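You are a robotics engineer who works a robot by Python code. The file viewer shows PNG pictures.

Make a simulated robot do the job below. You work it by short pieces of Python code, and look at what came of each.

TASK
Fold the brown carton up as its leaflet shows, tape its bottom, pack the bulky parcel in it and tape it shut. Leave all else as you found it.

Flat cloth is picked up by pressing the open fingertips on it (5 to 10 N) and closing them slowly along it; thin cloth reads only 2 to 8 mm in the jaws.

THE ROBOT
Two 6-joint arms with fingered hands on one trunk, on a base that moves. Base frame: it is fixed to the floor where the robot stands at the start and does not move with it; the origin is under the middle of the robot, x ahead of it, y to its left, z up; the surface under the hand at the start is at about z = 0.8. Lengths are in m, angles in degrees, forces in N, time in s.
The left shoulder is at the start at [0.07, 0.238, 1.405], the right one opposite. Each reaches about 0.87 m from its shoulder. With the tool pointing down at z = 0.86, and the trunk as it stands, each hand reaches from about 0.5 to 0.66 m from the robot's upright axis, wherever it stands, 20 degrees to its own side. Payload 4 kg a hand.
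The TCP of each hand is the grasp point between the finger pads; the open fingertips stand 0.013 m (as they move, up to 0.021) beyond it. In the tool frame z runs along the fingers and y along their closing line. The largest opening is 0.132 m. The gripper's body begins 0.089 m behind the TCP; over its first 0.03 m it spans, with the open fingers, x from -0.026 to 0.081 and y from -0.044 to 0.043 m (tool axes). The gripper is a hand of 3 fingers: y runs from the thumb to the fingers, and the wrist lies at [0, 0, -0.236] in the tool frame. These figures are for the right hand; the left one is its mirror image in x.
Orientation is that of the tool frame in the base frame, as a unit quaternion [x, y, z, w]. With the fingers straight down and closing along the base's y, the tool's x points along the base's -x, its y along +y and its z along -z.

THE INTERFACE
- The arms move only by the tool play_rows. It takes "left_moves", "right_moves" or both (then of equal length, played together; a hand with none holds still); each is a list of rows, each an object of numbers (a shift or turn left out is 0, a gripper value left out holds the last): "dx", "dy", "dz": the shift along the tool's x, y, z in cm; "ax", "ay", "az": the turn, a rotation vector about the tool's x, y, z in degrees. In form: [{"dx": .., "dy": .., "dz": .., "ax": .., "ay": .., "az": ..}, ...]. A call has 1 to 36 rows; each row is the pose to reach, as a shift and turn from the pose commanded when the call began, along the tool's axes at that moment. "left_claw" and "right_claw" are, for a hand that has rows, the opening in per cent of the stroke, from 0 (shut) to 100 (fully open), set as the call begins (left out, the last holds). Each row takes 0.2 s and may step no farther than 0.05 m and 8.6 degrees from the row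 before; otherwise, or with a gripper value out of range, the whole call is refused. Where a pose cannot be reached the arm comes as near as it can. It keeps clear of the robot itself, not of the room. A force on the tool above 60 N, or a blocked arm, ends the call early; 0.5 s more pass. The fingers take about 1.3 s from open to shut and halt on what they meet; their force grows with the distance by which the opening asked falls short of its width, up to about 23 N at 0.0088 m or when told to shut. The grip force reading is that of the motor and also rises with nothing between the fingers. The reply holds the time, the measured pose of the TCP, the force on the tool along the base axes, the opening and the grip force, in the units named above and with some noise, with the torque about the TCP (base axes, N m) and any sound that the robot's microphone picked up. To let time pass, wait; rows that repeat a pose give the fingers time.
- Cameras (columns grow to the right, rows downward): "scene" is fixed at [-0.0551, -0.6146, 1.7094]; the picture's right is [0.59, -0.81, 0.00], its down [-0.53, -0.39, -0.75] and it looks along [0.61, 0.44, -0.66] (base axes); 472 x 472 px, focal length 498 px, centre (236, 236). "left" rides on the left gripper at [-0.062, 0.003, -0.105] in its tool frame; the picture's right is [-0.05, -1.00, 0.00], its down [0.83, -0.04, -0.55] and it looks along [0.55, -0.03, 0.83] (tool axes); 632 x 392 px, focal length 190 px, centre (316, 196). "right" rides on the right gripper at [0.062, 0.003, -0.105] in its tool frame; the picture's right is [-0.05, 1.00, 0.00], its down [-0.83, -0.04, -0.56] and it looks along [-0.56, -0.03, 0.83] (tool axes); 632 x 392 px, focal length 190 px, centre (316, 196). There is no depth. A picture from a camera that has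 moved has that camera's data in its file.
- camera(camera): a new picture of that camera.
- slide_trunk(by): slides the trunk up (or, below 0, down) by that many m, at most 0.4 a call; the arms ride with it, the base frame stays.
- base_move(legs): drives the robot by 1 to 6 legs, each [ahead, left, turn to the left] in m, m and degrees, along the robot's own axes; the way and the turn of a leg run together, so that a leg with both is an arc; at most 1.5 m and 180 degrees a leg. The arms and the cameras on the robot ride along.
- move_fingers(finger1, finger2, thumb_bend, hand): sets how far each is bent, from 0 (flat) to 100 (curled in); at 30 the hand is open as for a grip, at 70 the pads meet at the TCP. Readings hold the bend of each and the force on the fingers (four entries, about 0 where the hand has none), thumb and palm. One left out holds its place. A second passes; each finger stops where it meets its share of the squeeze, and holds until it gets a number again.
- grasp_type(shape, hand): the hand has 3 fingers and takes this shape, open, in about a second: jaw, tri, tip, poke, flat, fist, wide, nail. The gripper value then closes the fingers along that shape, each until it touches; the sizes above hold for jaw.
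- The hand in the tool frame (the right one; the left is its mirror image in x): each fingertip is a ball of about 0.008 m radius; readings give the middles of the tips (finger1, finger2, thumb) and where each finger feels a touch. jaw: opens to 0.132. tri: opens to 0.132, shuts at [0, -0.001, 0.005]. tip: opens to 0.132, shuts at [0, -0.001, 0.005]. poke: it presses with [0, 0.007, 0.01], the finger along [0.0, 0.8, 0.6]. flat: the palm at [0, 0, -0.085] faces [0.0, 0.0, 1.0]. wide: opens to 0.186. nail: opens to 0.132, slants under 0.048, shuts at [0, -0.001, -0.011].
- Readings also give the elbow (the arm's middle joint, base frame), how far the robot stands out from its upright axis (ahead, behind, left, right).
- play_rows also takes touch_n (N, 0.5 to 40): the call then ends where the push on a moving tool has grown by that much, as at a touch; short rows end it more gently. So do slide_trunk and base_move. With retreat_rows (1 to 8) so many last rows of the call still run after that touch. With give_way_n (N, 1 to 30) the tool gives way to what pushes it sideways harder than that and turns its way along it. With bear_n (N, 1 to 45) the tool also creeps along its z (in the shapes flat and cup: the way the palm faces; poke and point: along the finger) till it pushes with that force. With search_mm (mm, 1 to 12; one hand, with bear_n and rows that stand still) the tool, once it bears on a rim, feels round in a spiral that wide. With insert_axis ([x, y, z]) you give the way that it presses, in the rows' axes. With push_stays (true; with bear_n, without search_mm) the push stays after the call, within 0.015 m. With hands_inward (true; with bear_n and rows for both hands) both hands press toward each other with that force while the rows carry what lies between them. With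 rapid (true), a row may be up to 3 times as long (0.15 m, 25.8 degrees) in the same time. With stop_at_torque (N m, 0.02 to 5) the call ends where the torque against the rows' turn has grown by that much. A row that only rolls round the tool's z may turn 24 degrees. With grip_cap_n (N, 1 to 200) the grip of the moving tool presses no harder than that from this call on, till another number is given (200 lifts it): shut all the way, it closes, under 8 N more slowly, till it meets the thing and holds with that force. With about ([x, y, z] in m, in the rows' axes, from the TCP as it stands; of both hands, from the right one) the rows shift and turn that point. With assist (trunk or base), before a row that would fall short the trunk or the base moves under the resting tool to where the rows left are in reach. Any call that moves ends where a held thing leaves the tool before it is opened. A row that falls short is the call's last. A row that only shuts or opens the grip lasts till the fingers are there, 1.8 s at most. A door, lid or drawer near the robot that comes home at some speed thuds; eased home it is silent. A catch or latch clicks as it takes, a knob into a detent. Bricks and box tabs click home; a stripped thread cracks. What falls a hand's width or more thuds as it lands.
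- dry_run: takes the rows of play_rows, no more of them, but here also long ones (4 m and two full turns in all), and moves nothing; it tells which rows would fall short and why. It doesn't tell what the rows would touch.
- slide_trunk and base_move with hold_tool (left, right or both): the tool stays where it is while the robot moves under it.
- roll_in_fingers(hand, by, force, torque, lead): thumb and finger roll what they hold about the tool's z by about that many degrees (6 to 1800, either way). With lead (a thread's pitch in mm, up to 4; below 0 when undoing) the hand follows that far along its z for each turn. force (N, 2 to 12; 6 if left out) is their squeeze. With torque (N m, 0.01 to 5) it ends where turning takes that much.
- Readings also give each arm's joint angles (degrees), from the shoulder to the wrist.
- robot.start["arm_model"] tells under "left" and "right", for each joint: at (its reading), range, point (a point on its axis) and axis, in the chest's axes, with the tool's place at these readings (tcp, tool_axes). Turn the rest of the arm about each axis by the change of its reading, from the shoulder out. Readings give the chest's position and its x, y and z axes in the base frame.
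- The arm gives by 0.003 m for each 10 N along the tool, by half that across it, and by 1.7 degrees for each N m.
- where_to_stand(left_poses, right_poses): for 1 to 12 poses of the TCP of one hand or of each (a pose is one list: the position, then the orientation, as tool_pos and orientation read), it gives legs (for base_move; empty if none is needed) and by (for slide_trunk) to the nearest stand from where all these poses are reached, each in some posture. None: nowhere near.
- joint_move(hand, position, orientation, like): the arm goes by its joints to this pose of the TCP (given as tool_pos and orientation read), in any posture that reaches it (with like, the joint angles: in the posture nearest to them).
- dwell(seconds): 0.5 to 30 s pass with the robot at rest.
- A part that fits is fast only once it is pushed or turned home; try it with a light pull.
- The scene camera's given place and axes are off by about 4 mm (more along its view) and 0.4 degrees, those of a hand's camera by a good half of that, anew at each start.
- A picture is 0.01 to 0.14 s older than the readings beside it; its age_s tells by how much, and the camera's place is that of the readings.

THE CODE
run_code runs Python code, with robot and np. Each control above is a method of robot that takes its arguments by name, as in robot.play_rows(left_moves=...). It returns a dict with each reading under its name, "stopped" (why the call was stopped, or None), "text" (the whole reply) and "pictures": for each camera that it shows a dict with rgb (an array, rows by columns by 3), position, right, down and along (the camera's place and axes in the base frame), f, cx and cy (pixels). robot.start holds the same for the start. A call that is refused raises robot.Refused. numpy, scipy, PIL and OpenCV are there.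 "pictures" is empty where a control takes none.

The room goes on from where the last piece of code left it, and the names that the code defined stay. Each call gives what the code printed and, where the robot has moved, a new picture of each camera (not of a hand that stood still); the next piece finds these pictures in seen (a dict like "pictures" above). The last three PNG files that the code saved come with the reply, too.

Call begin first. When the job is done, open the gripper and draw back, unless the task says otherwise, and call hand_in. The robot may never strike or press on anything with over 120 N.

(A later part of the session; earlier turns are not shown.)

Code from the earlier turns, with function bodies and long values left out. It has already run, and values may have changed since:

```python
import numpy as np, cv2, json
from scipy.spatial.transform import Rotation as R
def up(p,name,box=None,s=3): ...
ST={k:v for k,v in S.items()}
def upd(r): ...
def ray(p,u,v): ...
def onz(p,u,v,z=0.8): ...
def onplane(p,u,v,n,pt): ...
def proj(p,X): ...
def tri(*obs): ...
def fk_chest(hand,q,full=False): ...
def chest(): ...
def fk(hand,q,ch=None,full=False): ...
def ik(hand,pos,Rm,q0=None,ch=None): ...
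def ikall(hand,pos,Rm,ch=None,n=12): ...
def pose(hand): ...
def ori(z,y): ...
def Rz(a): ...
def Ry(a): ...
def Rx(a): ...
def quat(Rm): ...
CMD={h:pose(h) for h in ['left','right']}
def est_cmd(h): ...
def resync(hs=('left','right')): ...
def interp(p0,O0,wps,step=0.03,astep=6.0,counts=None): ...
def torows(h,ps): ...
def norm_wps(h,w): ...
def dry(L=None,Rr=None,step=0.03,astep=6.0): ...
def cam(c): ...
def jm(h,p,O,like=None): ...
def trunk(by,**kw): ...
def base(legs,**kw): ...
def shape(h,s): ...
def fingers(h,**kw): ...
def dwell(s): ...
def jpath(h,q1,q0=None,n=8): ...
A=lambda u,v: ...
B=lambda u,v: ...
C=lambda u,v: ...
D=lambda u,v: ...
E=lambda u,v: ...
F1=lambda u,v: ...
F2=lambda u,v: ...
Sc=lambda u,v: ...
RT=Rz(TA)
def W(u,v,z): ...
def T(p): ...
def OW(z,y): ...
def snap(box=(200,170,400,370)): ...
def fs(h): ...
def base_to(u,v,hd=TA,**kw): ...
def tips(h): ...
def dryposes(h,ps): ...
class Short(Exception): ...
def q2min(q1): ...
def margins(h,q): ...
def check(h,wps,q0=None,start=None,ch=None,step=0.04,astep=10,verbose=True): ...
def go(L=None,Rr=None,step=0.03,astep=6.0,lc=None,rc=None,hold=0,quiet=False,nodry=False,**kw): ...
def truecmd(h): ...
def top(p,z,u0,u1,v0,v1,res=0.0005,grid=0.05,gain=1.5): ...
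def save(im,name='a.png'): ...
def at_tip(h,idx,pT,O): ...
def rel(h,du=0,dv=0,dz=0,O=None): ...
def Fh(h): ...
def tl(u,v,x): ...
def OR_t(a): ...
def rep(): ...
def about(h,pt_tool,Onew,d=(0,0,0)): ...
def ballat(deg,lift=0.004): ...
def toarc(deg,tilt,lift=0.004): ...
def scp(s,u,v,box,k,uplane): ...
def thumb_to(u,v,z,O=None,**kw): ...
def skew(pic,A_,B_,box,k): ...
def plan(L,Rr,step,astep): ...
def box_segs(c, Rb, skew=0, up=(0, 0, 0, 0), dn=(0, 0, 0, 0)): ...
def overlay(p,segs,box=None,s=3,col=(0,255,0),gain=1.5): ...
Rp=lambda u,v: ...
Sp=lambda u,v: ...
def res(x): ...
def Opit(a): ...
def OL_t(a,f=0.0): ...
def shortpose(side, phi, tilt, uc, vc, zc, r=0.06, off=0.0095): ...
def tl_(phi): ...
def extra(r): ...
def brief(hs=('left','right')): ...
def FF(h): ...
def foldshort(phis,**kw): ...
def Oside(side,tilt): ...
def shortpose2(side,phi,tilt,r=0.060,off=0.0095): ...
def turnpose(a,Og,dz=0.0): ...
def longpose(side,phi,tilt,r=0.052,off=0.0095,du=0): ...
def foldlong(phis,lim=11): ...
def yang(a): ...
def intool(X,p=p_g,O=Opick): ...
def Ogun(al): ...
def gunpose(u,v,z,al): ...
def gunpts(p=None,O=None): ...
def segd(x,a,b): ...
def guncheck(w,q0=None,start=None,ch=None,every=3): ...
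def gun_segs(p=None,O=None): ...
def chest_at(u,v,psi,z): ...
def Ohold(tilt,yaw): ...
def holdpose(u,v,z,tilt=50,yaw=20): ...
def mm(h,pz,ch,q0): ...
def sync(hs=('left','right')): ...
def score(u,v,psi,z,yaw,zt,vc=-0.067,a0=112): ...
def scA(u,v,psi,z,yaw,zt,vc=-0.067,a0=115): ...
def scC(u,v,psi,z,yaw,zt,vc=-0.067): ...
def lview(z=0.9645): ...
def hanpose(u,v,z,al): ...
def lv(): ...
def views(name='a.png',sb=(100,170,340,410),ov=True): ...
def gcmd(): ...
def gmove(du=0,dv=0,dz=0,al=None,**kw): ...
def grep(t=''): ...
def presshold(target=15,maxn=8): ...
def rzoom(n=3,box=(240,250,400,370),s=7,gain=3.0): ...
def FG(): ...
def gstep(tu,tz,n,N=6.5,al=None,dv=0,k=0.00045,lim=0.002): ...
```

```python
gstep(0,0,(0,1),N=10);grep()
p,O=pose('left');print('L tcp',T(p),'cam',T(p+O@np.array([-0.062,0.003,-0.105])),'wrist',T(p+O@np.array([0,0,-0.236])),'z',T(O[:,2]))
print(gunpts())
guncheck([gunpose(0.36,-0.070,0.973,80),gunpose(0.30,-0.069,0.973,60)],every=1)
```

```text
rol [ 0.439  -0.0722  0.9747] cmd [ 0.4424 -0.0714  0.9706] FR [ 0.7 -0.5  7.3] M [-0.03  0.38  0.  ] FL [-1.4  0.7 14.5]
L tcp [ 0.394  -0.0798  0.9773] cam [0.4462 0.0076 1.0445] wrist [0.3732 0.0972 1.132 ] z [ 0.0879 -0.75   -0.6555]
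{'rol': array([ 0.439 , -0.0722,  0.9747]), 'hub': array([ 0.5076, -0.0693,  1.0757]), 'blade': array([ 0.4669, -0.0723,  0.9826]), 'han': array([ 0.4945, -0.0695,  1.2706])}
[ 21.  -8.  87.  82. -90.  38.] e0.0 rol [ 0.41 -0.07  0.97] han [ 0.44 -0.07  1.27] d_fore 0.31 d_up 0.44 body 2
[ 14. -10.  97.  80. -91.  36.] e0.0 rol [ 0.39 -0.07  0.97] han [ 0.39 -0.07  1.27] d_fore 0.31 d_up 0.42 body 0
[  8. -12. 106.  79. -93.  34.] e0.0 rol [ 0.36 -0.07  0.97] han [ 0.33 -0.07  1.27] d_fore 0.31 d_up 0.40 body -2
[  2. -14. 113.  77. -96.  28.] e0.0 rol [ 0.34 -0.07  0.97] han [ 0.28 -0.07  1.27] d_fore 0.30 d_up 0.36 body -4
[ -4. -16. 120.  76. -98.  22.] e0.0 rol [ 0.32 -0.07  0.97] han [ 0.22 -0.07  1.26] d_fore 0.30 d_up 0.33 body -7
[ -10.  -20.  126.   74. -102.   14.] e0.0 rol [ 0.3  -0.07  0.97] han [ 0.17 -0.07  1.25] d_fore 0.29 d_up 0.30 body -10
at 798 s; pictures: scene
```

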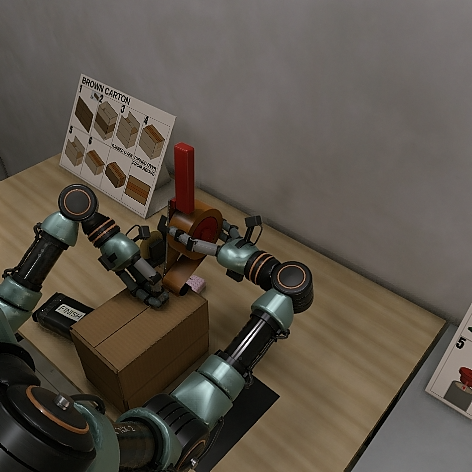

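```python
for u in (-0.18,-0.20,-0.22,-0.24):
  for v in (-0.118,-0.08):
    for z in (1.296,1.33):
        print(u,v,z,scC(u,v,0,z,10,0.9645),scC(u,v,0,z,25,0.9645)[1][3:])
```

```text
-0.18 -0.118 1.296 (np.float64(-25.691670068243813), array([ 18., -15., -26.,  20.,  20.])) [11. 30.]
-0.18 -0.118 1.33 (np.float64(-18.91345485332215), array([ 18., -10., -19.,  24.,  25.])) [12. 36.]
-0.18 -0.08 1.296 (np.float64(1.4865536884964434), array([32., 15., 12.,  1., 19.])) [-16.  21.]
-0.18 -0.08 1.33 (np.float64(2.841184264320009), array([32., 17., 14.,  3., 24.])) [-13.  21.]
-0.2 -0.118 1.296 (np.float64(-20.272284161356747), array([ 24., -12., -20.,  22.,  21.])) [12. 32.]
-0.2 -0.118 1.33 (np.float64(-14.418083600895235), array([ 24.,  -7., -14.,  25.,  26.])) [14. 37.]
-0.2 -0.08 1.296 (np.float64(6.198070912745523), array([37., 17., 14.,  6., 21.])) [-12.  22.]
-0.2 -0.08 1.33 (np.float64(6.126608988408574), array([37., 18., 16.,  6., 26.])) [-10.  22.]
-0.22 -0.118 1.296 (np.float64(-15.842002004816534), array([ 30.,  -8., -16.,  24.,  22.])) [14. 33.]
-0.22 -0.118 1.33 (np.float64(-10.88268452402838), array([ 30.,  -4., -11.,  28.,  27.])) [15. 39.]
-0.22 -0.08 1.296 (np.float64(10.677784195534056), array([39., 18., 16., 11., 23.])) [-8. 25.]
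-0.22 -0.08 1.33 (np.float64(10.500888226685158), array([39., 19., 17., 11., 28.])) [-6. 24.]
-0.24 -0.118 1.296 (np.float64(-11.876490224424579), array([ 35.,  -6., -12.,  26.,  24.])) [17. 35.]
-0.24 -0.118 1.33 (np.float64(-7.680843678588489), array([30., -2., -8., 31., 29.])) [16. 40.]
-0.24 -0.08 1.296 (np.float64(15.18677895717101), array([38., 19., 17., 15., 25.])) [-3. 28.]
-0.24 -0.08 1.33 (np.float64(14.754389244611277), array([31., 20., 18., 15., 30.])) [-3. 27.]
at 798 s; pictures: none, as the robot has not moved
```

```python
gstep(0,0,(0,1),N=10);grep()
go(L=rel('left',0,0.002,0.012),step=0.003,hold=2,quiet=True);grep('lifted')
go(L=rel('left',-0.02,0.06,0.035),step=0.015,hold=1,quiet=True);grep('away')
views()
```

```text
rol [ 0.4378 -0.0724  0.9753] cmd [ 0.4424 -0.0714  0.9693] FR [ 1.  -0.5  8.9] M [-0.07  0.53  0.  ] FL [-1.1  0.9 14. ]
lifted rol [ 0.4385 -0.0722  0.9738] cmd [ 0.4424 -0.0714  0.9693] FR [-0.1  0.2 10.2] M [-0.02  0.63 -0.03] FL [-0.  -0.6 -0.5]
away rol [ 0.4389 -0.0712  0.9749] cmd [ 0.4424 -0.0714  0.9693] FR [0.4 0.4 9.1] M [-0.01  0.64  0.  ] FL [ 0.5 -0.2  0.3]
at 802 s; pictures: scene, left, a.png
```

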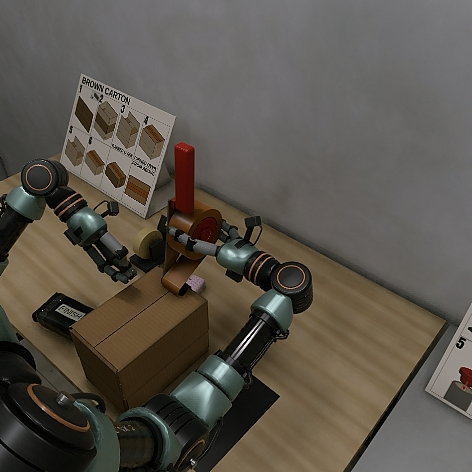

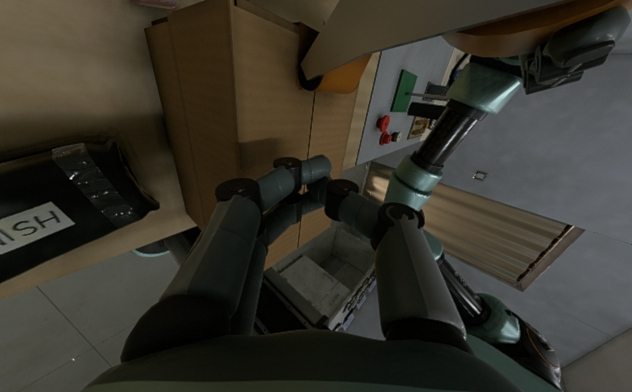

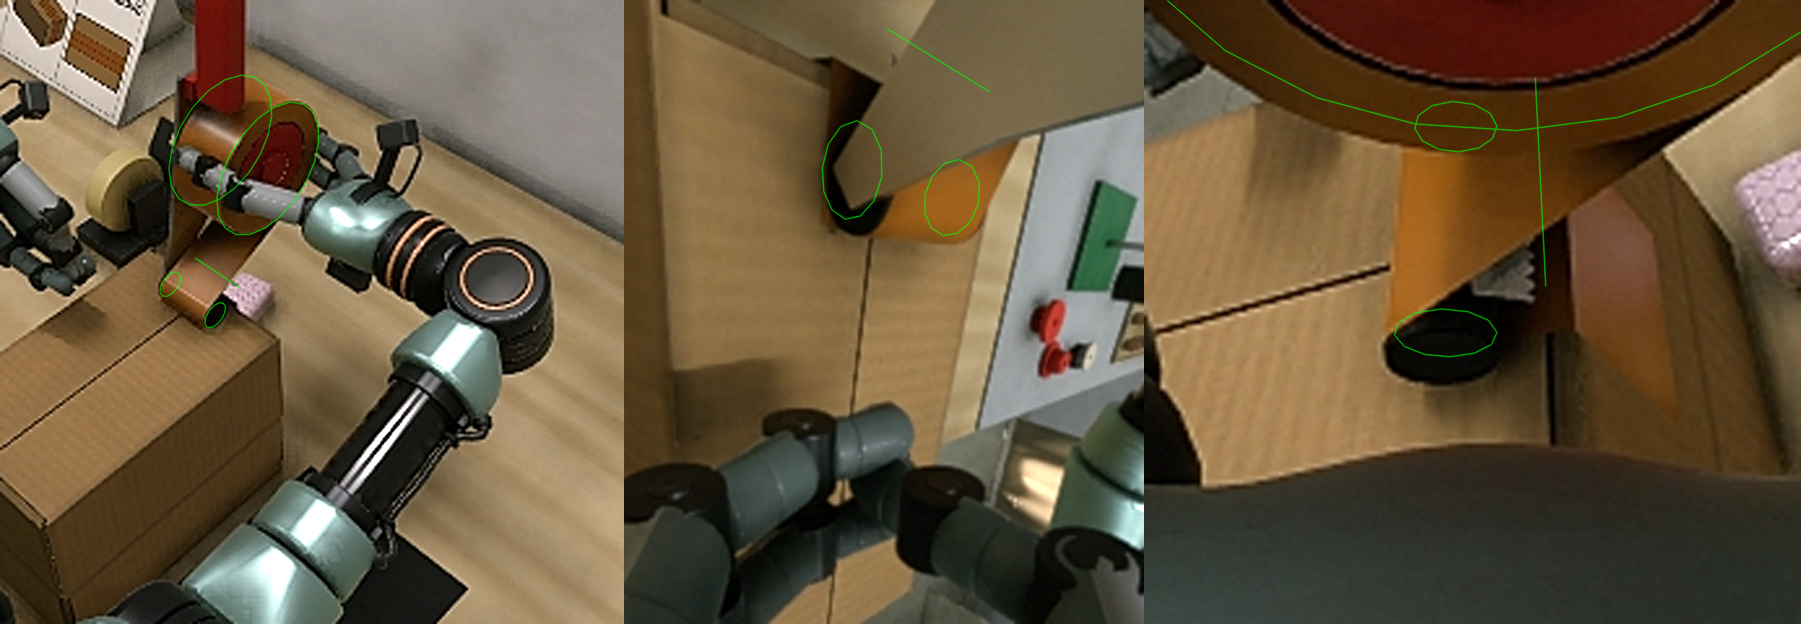

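```python
def base_keep(legs,**kw):
    x0,y0,h0=ST['robot x, y, heading'];old={h:CMD[h] for h in CMD};c0=np.array(ST['chest position'])
    r=base(legs,**kw)
    x1,y1,h1=ST['robot x, y, heading'];A=Rz(h1-h0)
    ht=kw.get('hold_tool')
    for h in old:
        if ht in (h,'both'): CMD[h]=old[h]
        else: CMD[h]=(A@(old[h][0]-[x0,y0,0])+[x1,y1,0],A@old[h][1])
    print('base T',T([x1,y1,0]),h1,'stopped',r['stopped']);return r
base_keep([[-0.04,0.0005,0]],touch_n=15);grep()
views()
```

```text
>> heard: rip
L T [ 0.332  -0.0193  1.0172] z [ 0.09 -0.75 -0.66] y [-0.07  0.65 -0.76] F [-0.7 -0.9 -0.3] M [-0.01  0.01  0.  ] gap 0.0002 gf 23.0 q [   7   14  125   67 -105  131]
R T [ 0.4657 -0.0684  1.0747] z [-0.  1.  0.] y [ 0.9   0.   -0.44] F [-0.3  0.9  5.7] M [-0.03  0.69  0.04] gap 0.0992 gf 22.6 q [ 27  -7  78  83 -89  41]
[-0.1006, -0.1099, -5.4]
base T [-0.0906 -0.1182  0.    ] -5.4 stopped None
 rol [ 0.3969 -0.0712  0.9738] cmd [ 0.3978 -0.0739  0.9693] FR [-0.3  0.9  9.5] M [-0.03  0.69  0.04] FL [-0.7 -0.9 -0.3]
at 803 s; pictures: scene, right, left, a.png
```

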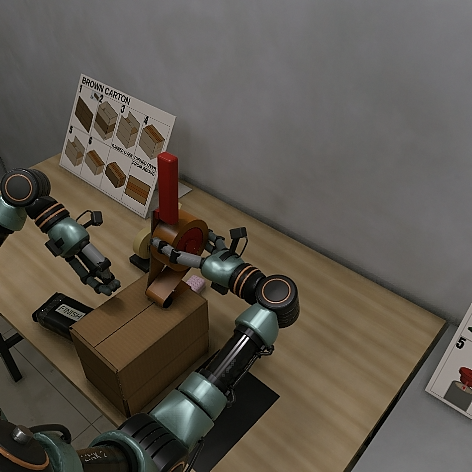

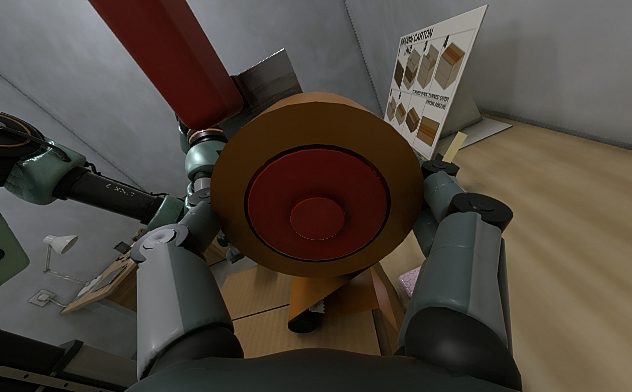

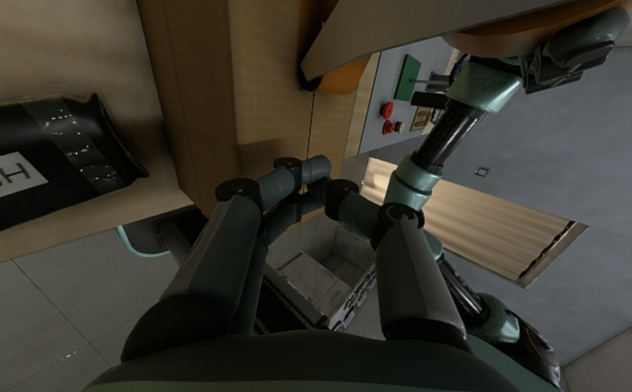

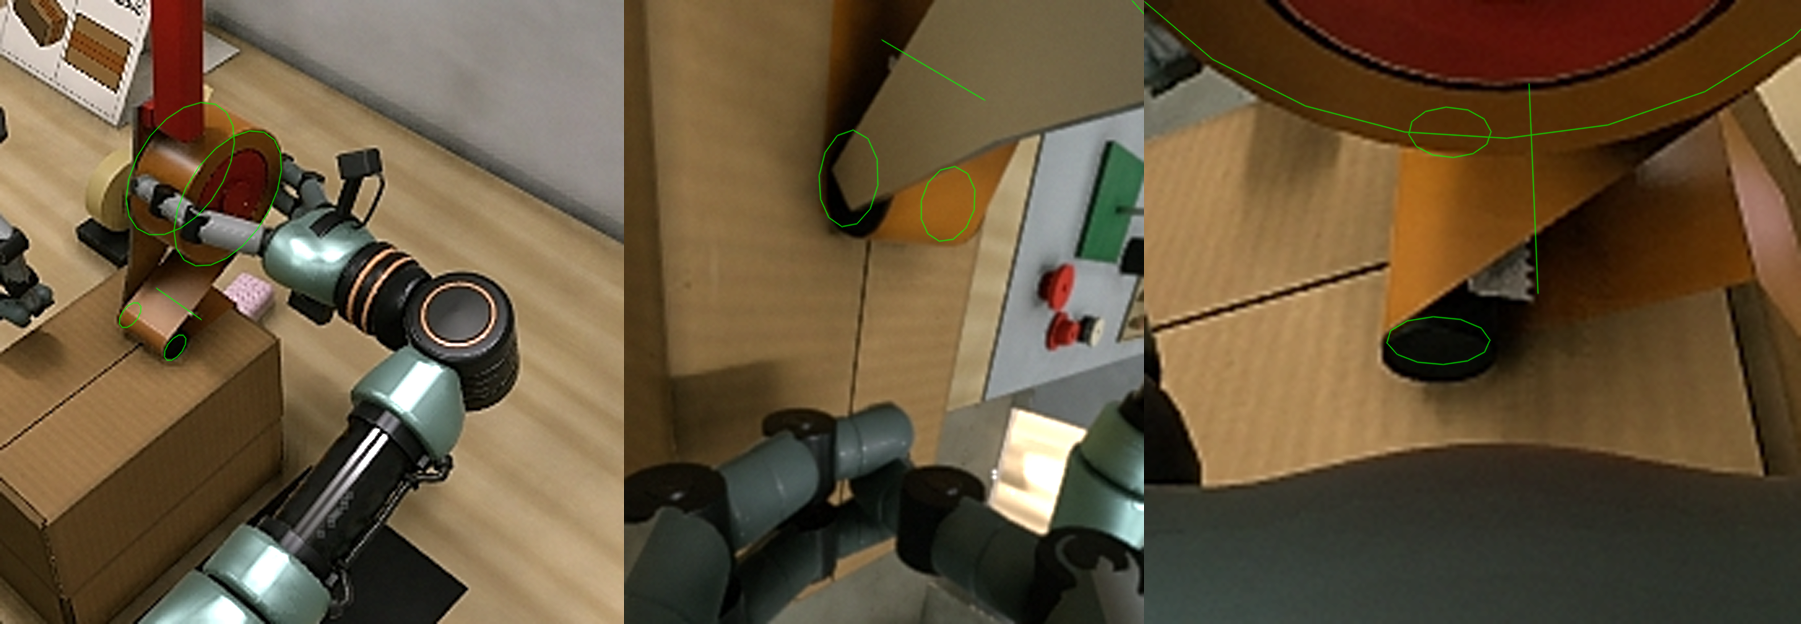

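```python
for k in range(2):
    base_keep([[-0.045,0.001,0]],touch_n=15);dwell(0.6);grep()
views()
```

```text
>> heard: rip
L T [ 0.2856 -0.017   1.0192] z [ 0.09 -0.75 -0.66] y [-0.07  0.65 -0.76] F [-0.1 -0.2 -0.3] M [ 0.01 -0.01  0.  ] gap 0.0002 gf 22.8 q [   7   14  125   67 -104  131]
R T [ 0.4202 -0.0674  1.075 ] z [0. 1. 0.] y [ 0.9   0.   -0.45] F [ 0.  -0.3  2.6] M [-0.02  0.32 -0.03] gap 0.0991 gf 23.0 q [ 27  -7  78  83 -89  41]
[-0.1393, -0.1054, -5.5]
base T [-0.1296 -0.1171  0.    ] -5.5 stopped None
 rol [ 0.3515 -0.0701  0.974 ] cmd [ 0.3589 -0.0737  0.9693] FR [ 0.4 -0.4  6.1] M [-0.01  0.34  0.  ] FL [ 0.4 -0.3  0.6]
  >> heard: rip
L T [ 0.2373 -0.0168  1.018 ] z [ 0.09 -0.75 -0.66] y [-0.07  0.65 -0.76] F [-1.4 -0.   0. ] M [-0.    0.03  0.  ] gap 0.0002 gf 22.7 q [   7   14  125   67 -105  131]
R T [ 0.3731 -0.0663  1.0762] z [-0.  1.  0.] y [ 0.9   0.   -0.44] F [-0.2 -0.2  1.6] M [-0.04  0.3  -0.01] gap 0.0991 gf 23.3 q [ 27  -7  78  83 -89  41]
[-0.1871, -0.1002, -5.5]
base T [-0.1777 -0.1161  0.    ] -5.5 stopped None
 rol [ 0.3051 -0.0687  0.9745] cmd [ 0.311  -0.0726  0.9693] FR [-0.4 -0.   5.3] M [-0.03  0.34 -0.01] FL [-0.4 -0.   0.5]
at 808 s; pictures: scene, right, left, a.png
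```

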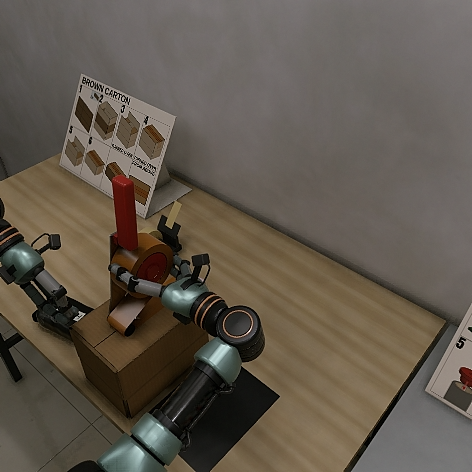

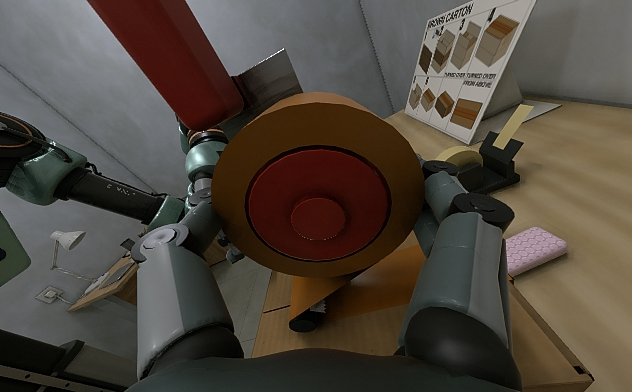

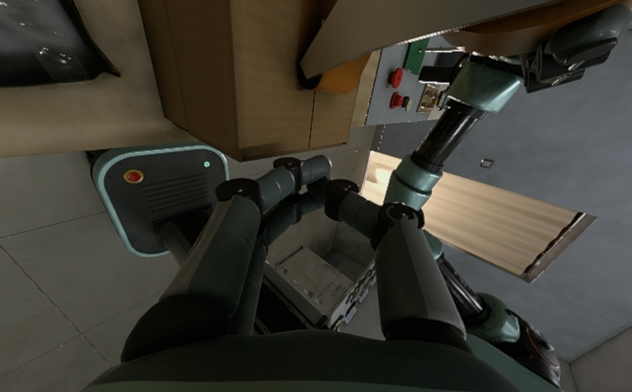

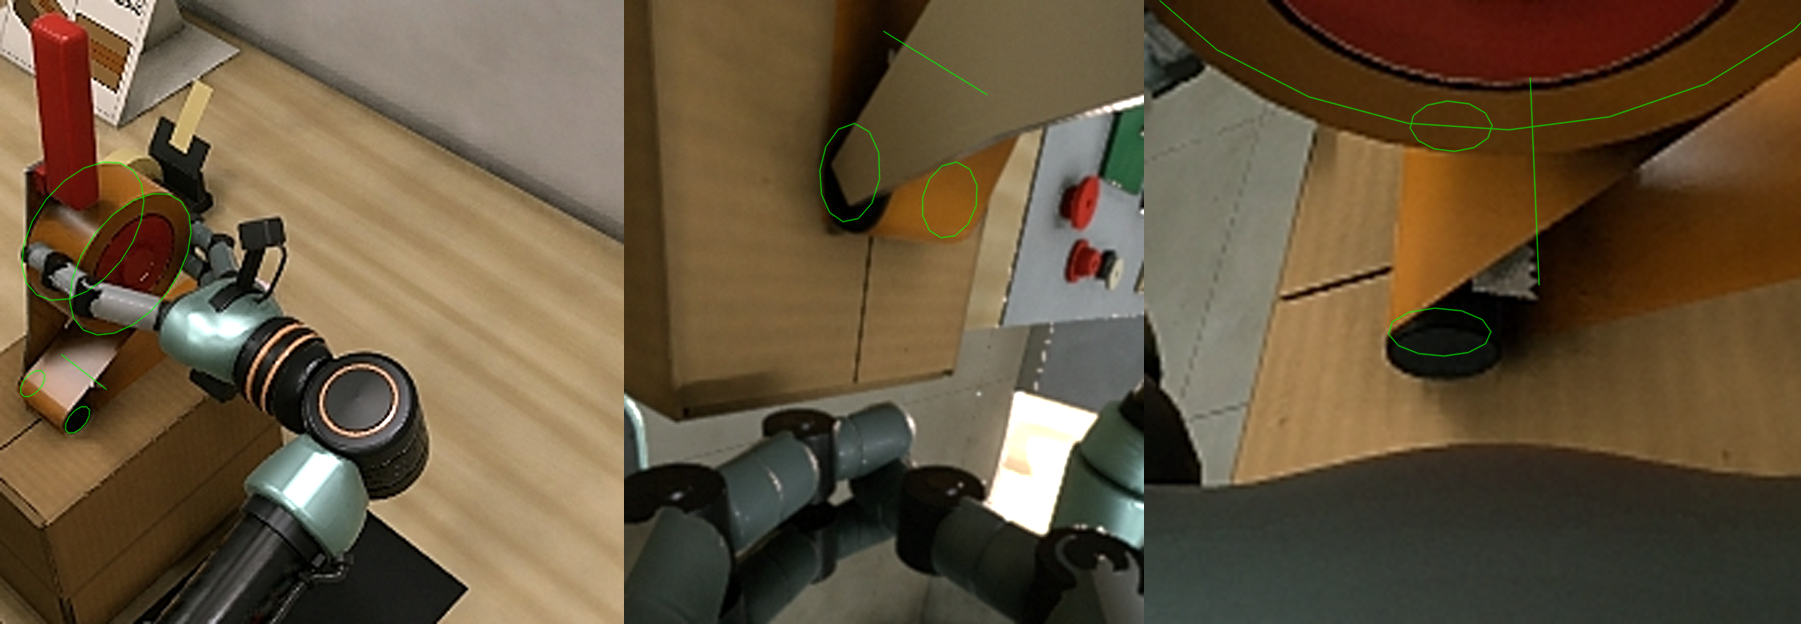

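```python
gstep(0,0,(0,1),N=9);grep()
go(L=rel('left',0.09,0.05,0.01),step=0.03,quiet=True)
base_keep([[-0.05,0.031,0]],hold_tool='right');dwell(0.6);grep()
views()
```

```text
!! right off by 0.0071 m 1.7 deg
 rol [ 0.3049 -0.0679  0.974 ] cmd [ 0.311  -0.0726  0.9677] FR [ 1.  -0.8  9.6] M [-0.02  0.54  0.  ] FL [ 0.4 -0.4  0.5]
  !! left off by 0.0077 m 0.4 deg
L T [0.2766 0.0656 1.029 ] z [ 0.08 -0.75 -0.66] y [-0.07  0.65 -0.76] F [ 0.6 -0.2  0.2] M [ 0.02 -0.01 -0.01] gap 0.0002 gf 23.5 q [  21   20  105   72 -104  124]
R T [ 0.3755 -0.0656  1.0743] z [-0.  1.  0.] y [ 0.89  0.   -0.45] F [-0.3  0.5  4.4] M [-0.07  0.67 -0.04] gap 0.0989 gf 22.8 q [ 37  -2  62  88 -89  35]
[-0.2341, -0.0625, -5.2]
base T [-0.2278 -0.0827  0.    ] -5.2 stopped None
 rol [ 0.3055 -0.0683  0.9744] cmd [ 0.311  -0.0726  0.9677] FR [0.1 0.9 6. ] M [-0.01  0.41 -0.07] FL [-0.3  0.2 -0.2]
at 813 s; pictures: scene, left, a.png
```

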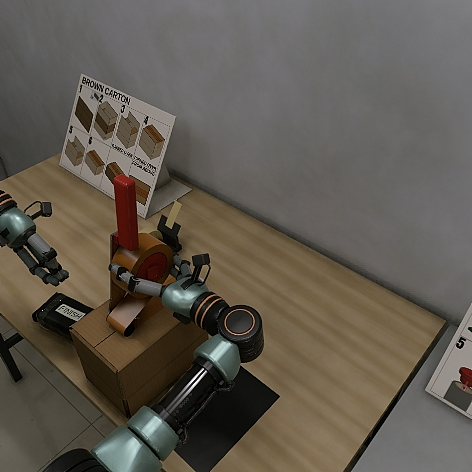

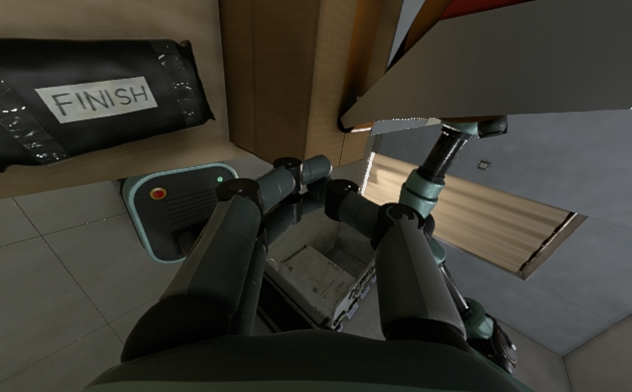

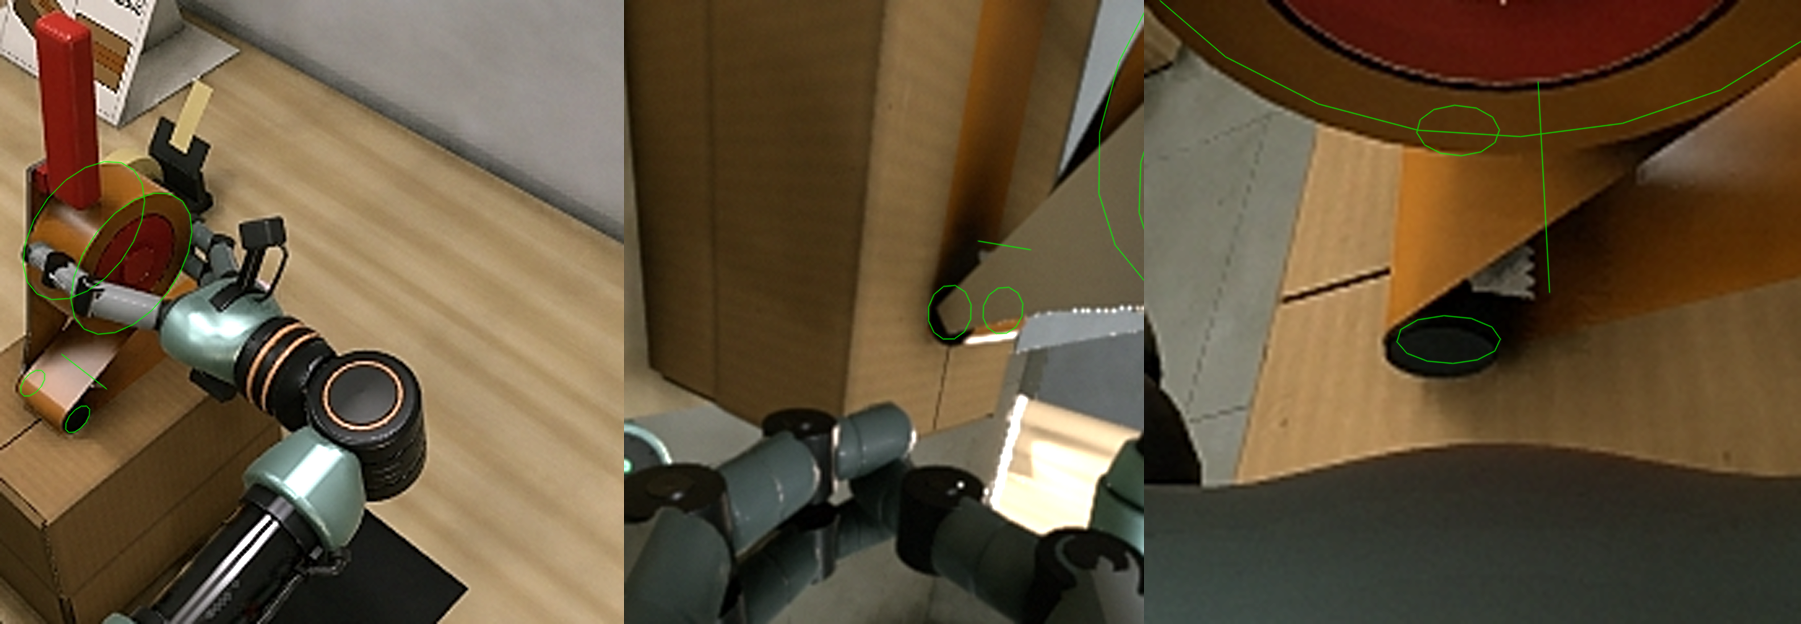

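```python
def est_cmd2(h,n=4):
    ps=[];Os=[];Fs=[];Ms=[]
    for k in range(n):
        dwell(0.5);p,O=pose(h);ps.append(p);Os.append(O);Fs.append(ST[h+'_contact_force']);Ms.append(ST[h+'_moment'])
    p=np.mean(ps,0);O=R.from_matrix(np.array(Os)).mean().as_matrix();F=np.mean(Fs,0);M=np.mean(Ms,0)
    Ft=O.T@F;d=O@(Ft*np.array([0.00015,0.00015,0.0003]))
    return p-d,R.from_rotvec(-np.radians(1.7)*M).as_matrix()@O
CMD['right']=est_cmd2('right');CMD['left']=pose('left');grep()
print(np.degrees(R.from_matrix(RT.T@CMD['right'][1]@Ogun(95).T@RT).as_rotvec()))
guncheck([gunpose(0.28,-0.068,0.972,60),gunpose(0.255,-0.067,0.972,25),gunpose(0.228,-0.067,0.965,22),gunpose(0.228,-0.067,0.915,22),gunpose(0.228,-0.067,0.915,48)],every=1)
```

```text
rol [ 0.3056 -0.0682  0.9743] cmd [ 0.3068 -0.0684  0.9732] FR [-0.1  0.7  5.6] M [-0.05  0.44 -0.02] FL [ 0.9 -0.2 -0.2]
[0.2296 1.2223 0.1136]
[ 33.  -3.  68.  88. -89.  30.] e0.0 rol [ 0.3  -0.07  0.97] han [ 0.32 -0.07  1.27] d_fore 0.31 d_up 0.43 body 11
[ 29.  -3.  75.  88. -90.  26.] e0.0 rol [ 0.29 -0.07  0.97] han [ 0.28 -0.07  1.27] d_fore 0.31 d_up 0.42 body 9
[ 26.  -3.  82.  87. -90.  22.] e0.0 rol [ 0.29 -0.07  0.97] han [ 0.23 -0.07  1.26] d_fore 0.30 d_up 0.40 body 8
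[ 22.  -3.  88.  87. -90.  17.] e0.0 rol [ 0.28 -0.07  0.97] han [ 0.19 -0.07  1.25] d_fore 0.30 d_up 0.38 body 7
[ 19.  -4.  93.  87. -90.  12.] e0.0 rol [ 0.28 -0.07  0.97] han [ 0.15 -0.06  1.24] d_fore 0.30 d_up 0.36 body 6
[ 15.  -4.  97.  86. -91.   6.] e0.0 rol [ 0.28 -0.07  0.97] han [ 0.12 -0.06  1.22] d_fore 0.29 d_up 0.34 body 6
[ 12.  -4. 101.  86. -91.  -1.] e0.0 rol [ 0.27 -0.07  0.97] han [ 0.08 -0.06  1.2 ] d_fore 0.28 d_up 0.32 body 6
[  8.  -5. 104.  86. -91.  -8.] e0.0 rol [ 0.27 -0.07  0.97] han [ 0.05 -0.06  1.18] d_fore 0.27 d_up 0.30 body 5
[  5.  -5. 108.  85. -92. -15.] e0.0 rol [ 0.26 -0.07  0.97] han [ 0.02 -0.06  1.15] d_fore 0.26 d_up 0.28 body 5
[  1.  -5. 111.  85. -92. -23.] e0.0 rol [ 0.26 -0.07  0.97] han [-0.01 -0.06  1.12] d_fore 0.25 d_up 0.27 body 5
[ -5.  -6. 115.  85. -93. -27.] e0.0 rol [ 0.23 -0.07  0.97] han [-0.04 -0.06  1.1 ] d_fore 0.25 d_up 0.26 body 4
[ -6.  -5. 112.  85. -92. -32.] e0.0 rol [ 0.23 -0.07  0.94] han [-0.04 -0.06  1.08] d_fore 0.24 d_up 0.26 body 4
[ -6.  -5. 108.  85. -92. -37.] e0.0 rol [ 0.23 -0.07  0.92] han [-0.04 -0.06  1.05] d_fore 0.24 d_up 0.27 body 5
[ -4.  -5. 107.  86. -92. -29.] e0.0 rol [ 0.23 -0.07  0.91] han [-0.02 -0.06  1.08] d_fore 0.25 d_up 0.27 body 5
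[ -2.  -5. 105.  86. -91. -21.] e0.0 rol [ 0.23 -0.07  0.91] han [-0.   -0.06  1.1 ] d_fore 0.26 d_up 0.28 body 5
[  1.  -5. 104.  86. -91. -14.] e0.0 rol [ 0.23 -0.07  0.91] han [ 0.02 -0.06  1.13] d_fore 0.27 d_up 0.29 body 5
[  3.  -4. 103.  86. -91.  -7.] e0.0 rol [ 0.23 -0.07  0.92] han [ 0.05 -0.06  1.15] d_fore 0.28 d_up 0.30 body 5
at 815 s; pictures: scene
```

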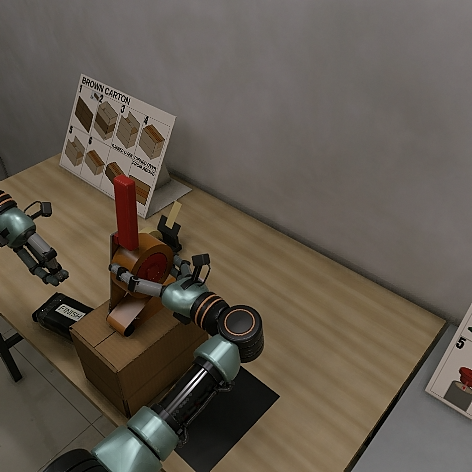

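```python
for al in (87,78,69,60,51,42,33,26):
    gstep(-0.005,0,(0,1),N=8,al=al,dv=0.0001);grep(al)
views(sb=(20,200,260,440))
```

```text
87 rol [ 0.2994 -0.0686  0.9743] cmd [ 0.3018 -0.0683  0.9721] FR [ 1.2 -0.8  7.9] M [-0.01  0.31  0.02] FL [ 0.6  0.4 -1.2]
  >> heard: rip
78 rol [ 0.2955 -0.0677  0.9758] cmd [ 0.2968 -0.0682  0.9721] FR [0.8 0.2 8.8] M [ 0.05  0.2  -0.03] FL [0.4 0.4 0.8]
69 rol [ 0.2893 -0.0688  0.9752] cmd [ 0.2918 -0.0681  0.9724] FR [ 0.8 -0.1  6.6] M [0.08 0.04 0.  ] FL [-1.  -0.3  0.3]
60 rol [ 0.2867 -0.0674  0.9743] cmd [ 0.2868 -0.068   0.9718] FR [0.3 0.2 9.2] M [ 0.04 -0.15 -0.03] FL [-0.4 -0.2 -0.5]
51 rol [ 0.2823 -0.0677  0.9746] cmd [ 0.2818 -0.0679  0.9724] FR [-0.   0.4  7.1] M [ 0.1  -0.29  0.  ] FL [-0.8  0.1 -0.7]
42 rol [ 0.2772 -0.067   0.9753] cmd [ 0.2768 -0.0678  0.9719] FR [ 0.2 -1.   6.3] M [ 0.05 -0.46 -0.02] FL [0.7 0.4 0. ]
  >> heard: rip
33 rol [ 0.2727 -0.0681  0.9749] cmd [ 0.2718 -0.0677  0.9712] FR [-0.3  0.9  7.1] M [ 0.06 -0.41  0.01] FL [-0.5 -0.1 -0.3]
26 rol [ 0.2675 -0.0677  0.9747] cmd [ 0.2668 -0.0676  0.9708] FR [ 1.  -0.8  6.4] M [ 0.02 -0.57  0.02] FL [-0.1  0.4  0.2]
at 830 s; pictures: scene, right, a.png
```

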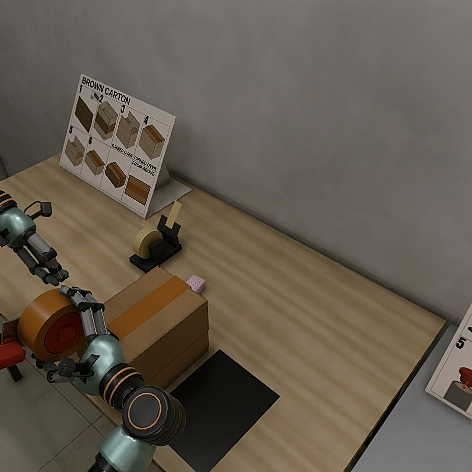

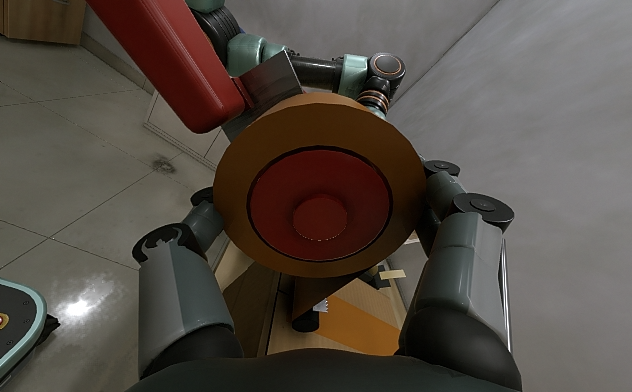

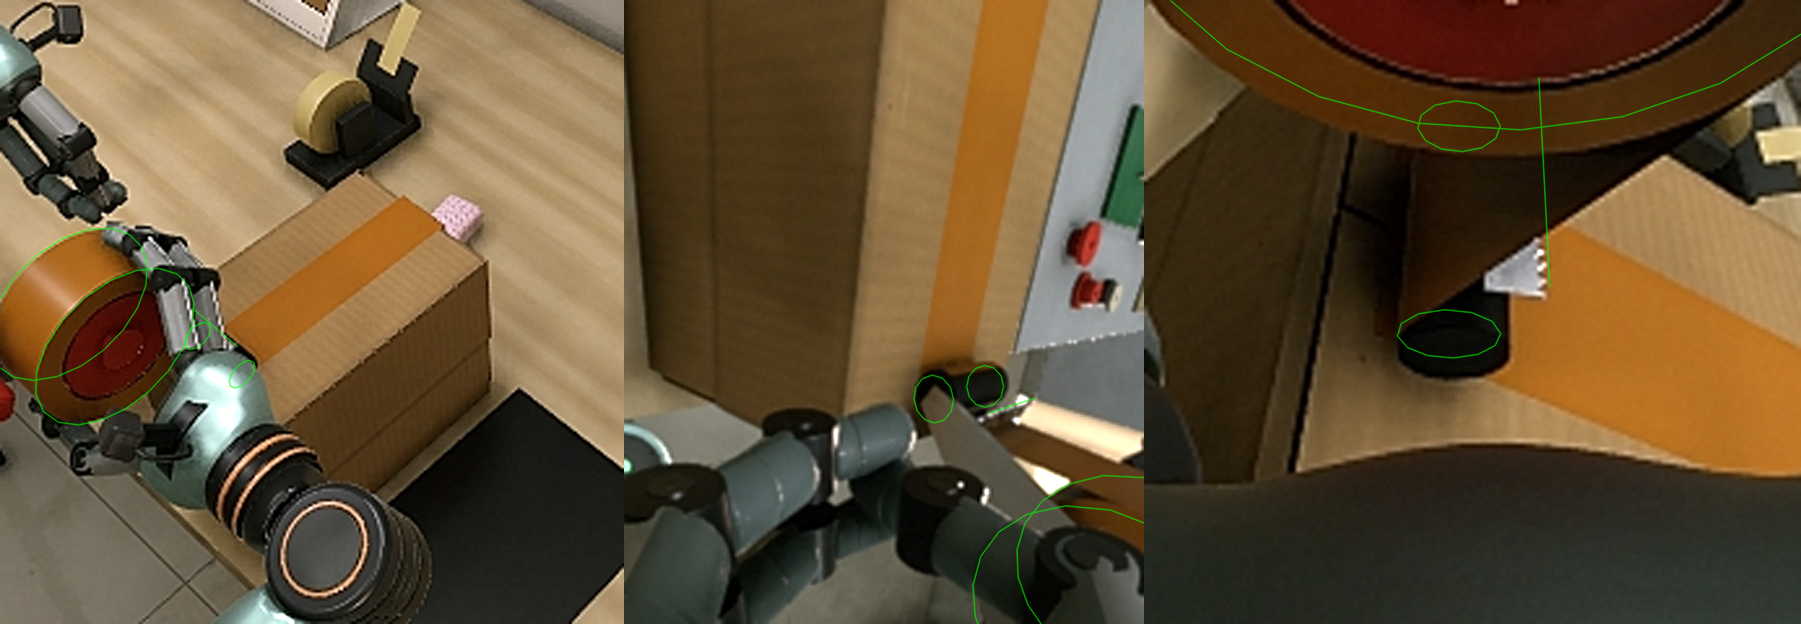

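```python
w=[holdpose(0.35,-0.02,1.02,50,10),holdpose(0.35,-0.075,0.992,50,10)]
check('left',w)
go(L=w,step=0.02,quiet=True)
go(L=holdpose(0.35,-0.075,0.982,50,10),step=0.003,hold=3,quiet=True);grep()
presshold(17,10);grep()
```

```text
left end q [ 29.  -7.  87.  42. -99. 117.] err 0.00 jump 8 min|q6| 99 {'body': 4, 'q6': 9}
 rol [ 0.2673 -0.0676  0.9745] cmd [ 0.2668 -0.0676  0.9708] FR [-1.2 -0.4  7.3] M [ 0.04 -0.56  0.01] FL [ 0.5  0.  -0.2]
holder [-2.9  1.5 16.6] [ 0.3513 -0.0743  0.9776]
 rol [ 0.266  -0.0691  0.9742] cmd [ 0.2668 -0.0676  0.9708] FR [-0.3 -0.2  5.1] M [ 0.05 -0.48  0.01] FL [-2.9  1.5 16.6]
at 842 s; pictures: scene, left
```

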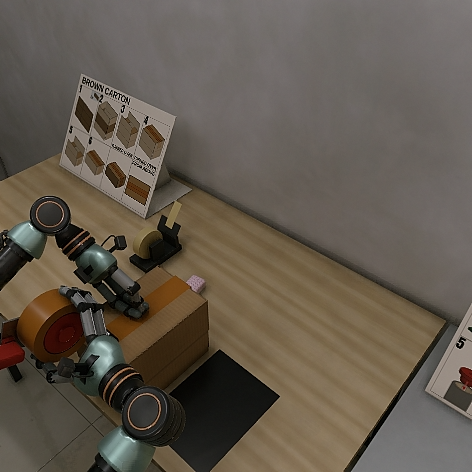

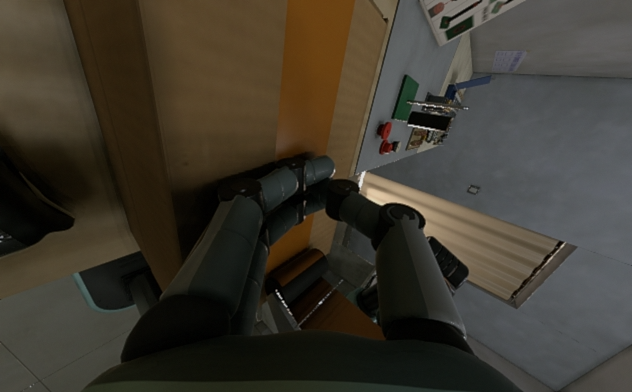

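```python
for k in range(5):
    gstep(-0.0048,0,(0,1),N=7.5,al=26-(k+1)*0.8);grep(k)
for th in (110,130,150):
    a=np.radians(th);a0=np.radians(th-20)
    d=0.012*np.array([np.cos(a)-np.cos(a0),np.sin(a)-np.sin(a0)])
    gstep(d[0],d[1],(np.cos(a0),np.sin(a0)),N=6,lim=0.0015);grep(th)
views(sb=(20,200,260,440))
```

```text
0 rol [ 0.2607 -0.0695  0.9739] cmd [ 0.262  -0.0676  0.9697] FR [-0.1  0.7  7.1] M [-0.01 -0.54  0.  ] FL [-3.2  0.2 15.7]
  >> heard: rip
1 rol [ 0.2556 -0.0696  0.9748] cmd [ 0.2572 -0.0676  0.9695] FR [ 0.1 -0.6  5.4] M [ 0.04 -0.63  0.  ] FL [-4.4  1.  16.4]
2 rol [ 0.2514 -0.0682  0.9732] cmd [ 0.2524 -0.0676  0.9686] FR [ 0.2 -0.3  5.3] M [ 0.03 -0.57 -0.01] FL [-2.5  0.4 15.2]
3 rol [ 0.2476 -0.0667  0.9732] cmd [ 0.2476 -0.0676  0.9676] FR [0.7 0.2 6.6] M [ 0.04 -0.77 -0.01] FL [-3.6 -0.  15.2]
4 rol [ 0.2423 -0.0676  0.9741] cmd [ 0.2428 -0.0676  0.9672] FR [0.1 0.5 7.7] M [ 0.05 -0.77 -0.04] FL [-2.4 -0.7 15.8]
110 rol [ 0.235  -0.0678  0.9708] cmd [ 0.2387 -0.0676  0.9672] FR [-5.3  0.4  6.1] M [-0.02 -0.04 -0.04] FL [-0.6  0.7 15.2]
130 rol [ 0.2323 -0.0679  0.9691] cmd [ 0.2348 -0.0676  0.9658] FR [-2.4 -0.2  4.7] M [-0.04 -0.25  0.01] FL [-1.2  0.5 15.1]
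150 rol [ 0.2294 -0.0687  0.9672] cmd [ 0.2324 -0.0676  0.9623] FR [-4.9  0.7  5.6] M [ 0.02 -0.08 -0.01] FL [-1.   0.3 14.7]
at 849 s; pictures: scene, right, a.png
```

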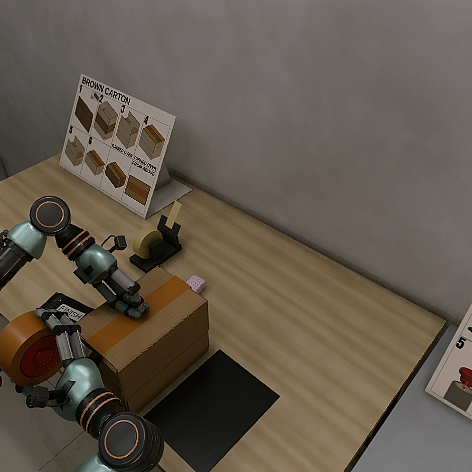

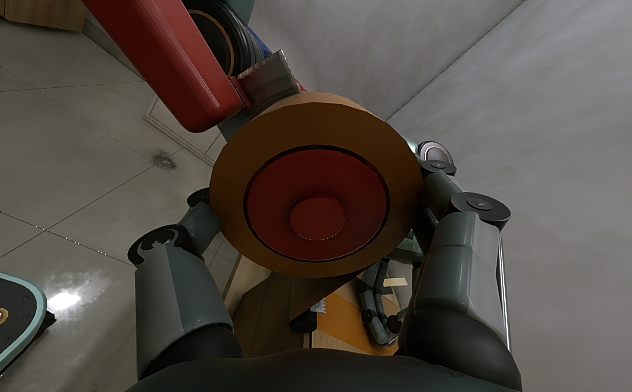

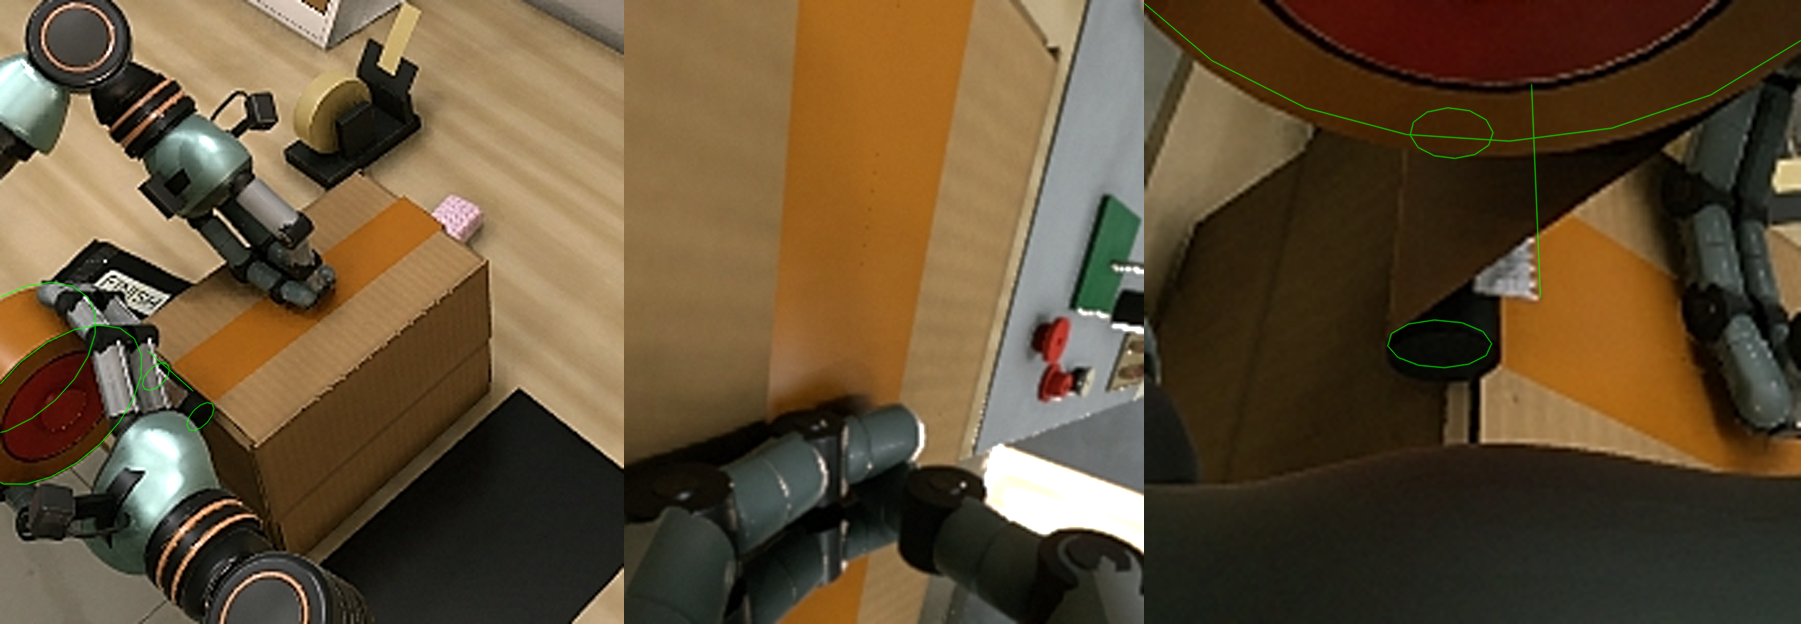

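```python
gmove(-0.003,0,-0.002,step=0.002,hold=2);grep('c')
gmove(-0.001,0,-0.003,step=0.002,hold=2);grep('c')
for k in range(5):
    gstep(0,-0.005,(-1,0),N=6,lim=0.0015,k=0.0006);grep(k)
print(T(ST['right_elbow']) if 'right_elbow' in ST else [k for k in ST if 'elbow' in k])
views(sb=(20,200,260,440))
```

```text
>> heard: rip
c rol [ 0.2261 -0.0675  0.9605] cmd [ 0.2294 -0.0676  0.9603] FR [-2.2  0.4  0.2] M [-0.01  0.17 -0.05] FL [-2.4  1.1 16.6]
c rol [ 0.2265 -0.0682  0.9614] cmd [ 0.2284 -0.0676  0.9573] FR [-0.2  0.8 -0.3] M [-0.01  0.05  0.  ] FL [-3.5  0.6 16.6]
0 rol [ 0.2258 -0.0678  0.9554] cmd [ 0.2299 -0.0676  0.9523] FR [-2.9 -0.3 -0.4] M [-0.    0.17 -0.05] FL [-2.4  0.4 15.3]
1 rol [ 0.2277 -0.0682  0.9494] cmd [ 0.2314 -0.0676  0.9473] FR [-4.3  0.5  0.7] M [-0.04  0.32 -0.09] FL [-1.6  1.5 15.8]
  >> heard: rip
  !! right off by 0.0065 m 1.0 deg
2 rol [ 0.2264 -0.0697  0.945 ] cmd [ 0.2324 -0.0676  0.9423] FR [-5.2  0.8 -0.8] M [ 0.02  0.4  -0.11] FL [-2.3 -0.2 15. ]
3 rol [ 0.2278 -0.0678  0.9384] cmd [ 0.2329 -0.0676  0.9373] FR [-6.3 -0.4  0.1] M [ 0.    0.44 -0.08] FL [-0.2  0.3 17.1]
4 rol [ 0.2277 -0.0675  0.9326] cmd [ 0.2328 -0.0676  0.9323] FR [-4.9 -1.1 -0.3] M [-0.06  0.41 -0.08] FL [-0.5  0.8 15.7]
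[-0.1644 -0.2929  0.9776]
at 856 s; pictures: scene, right, a.png
```

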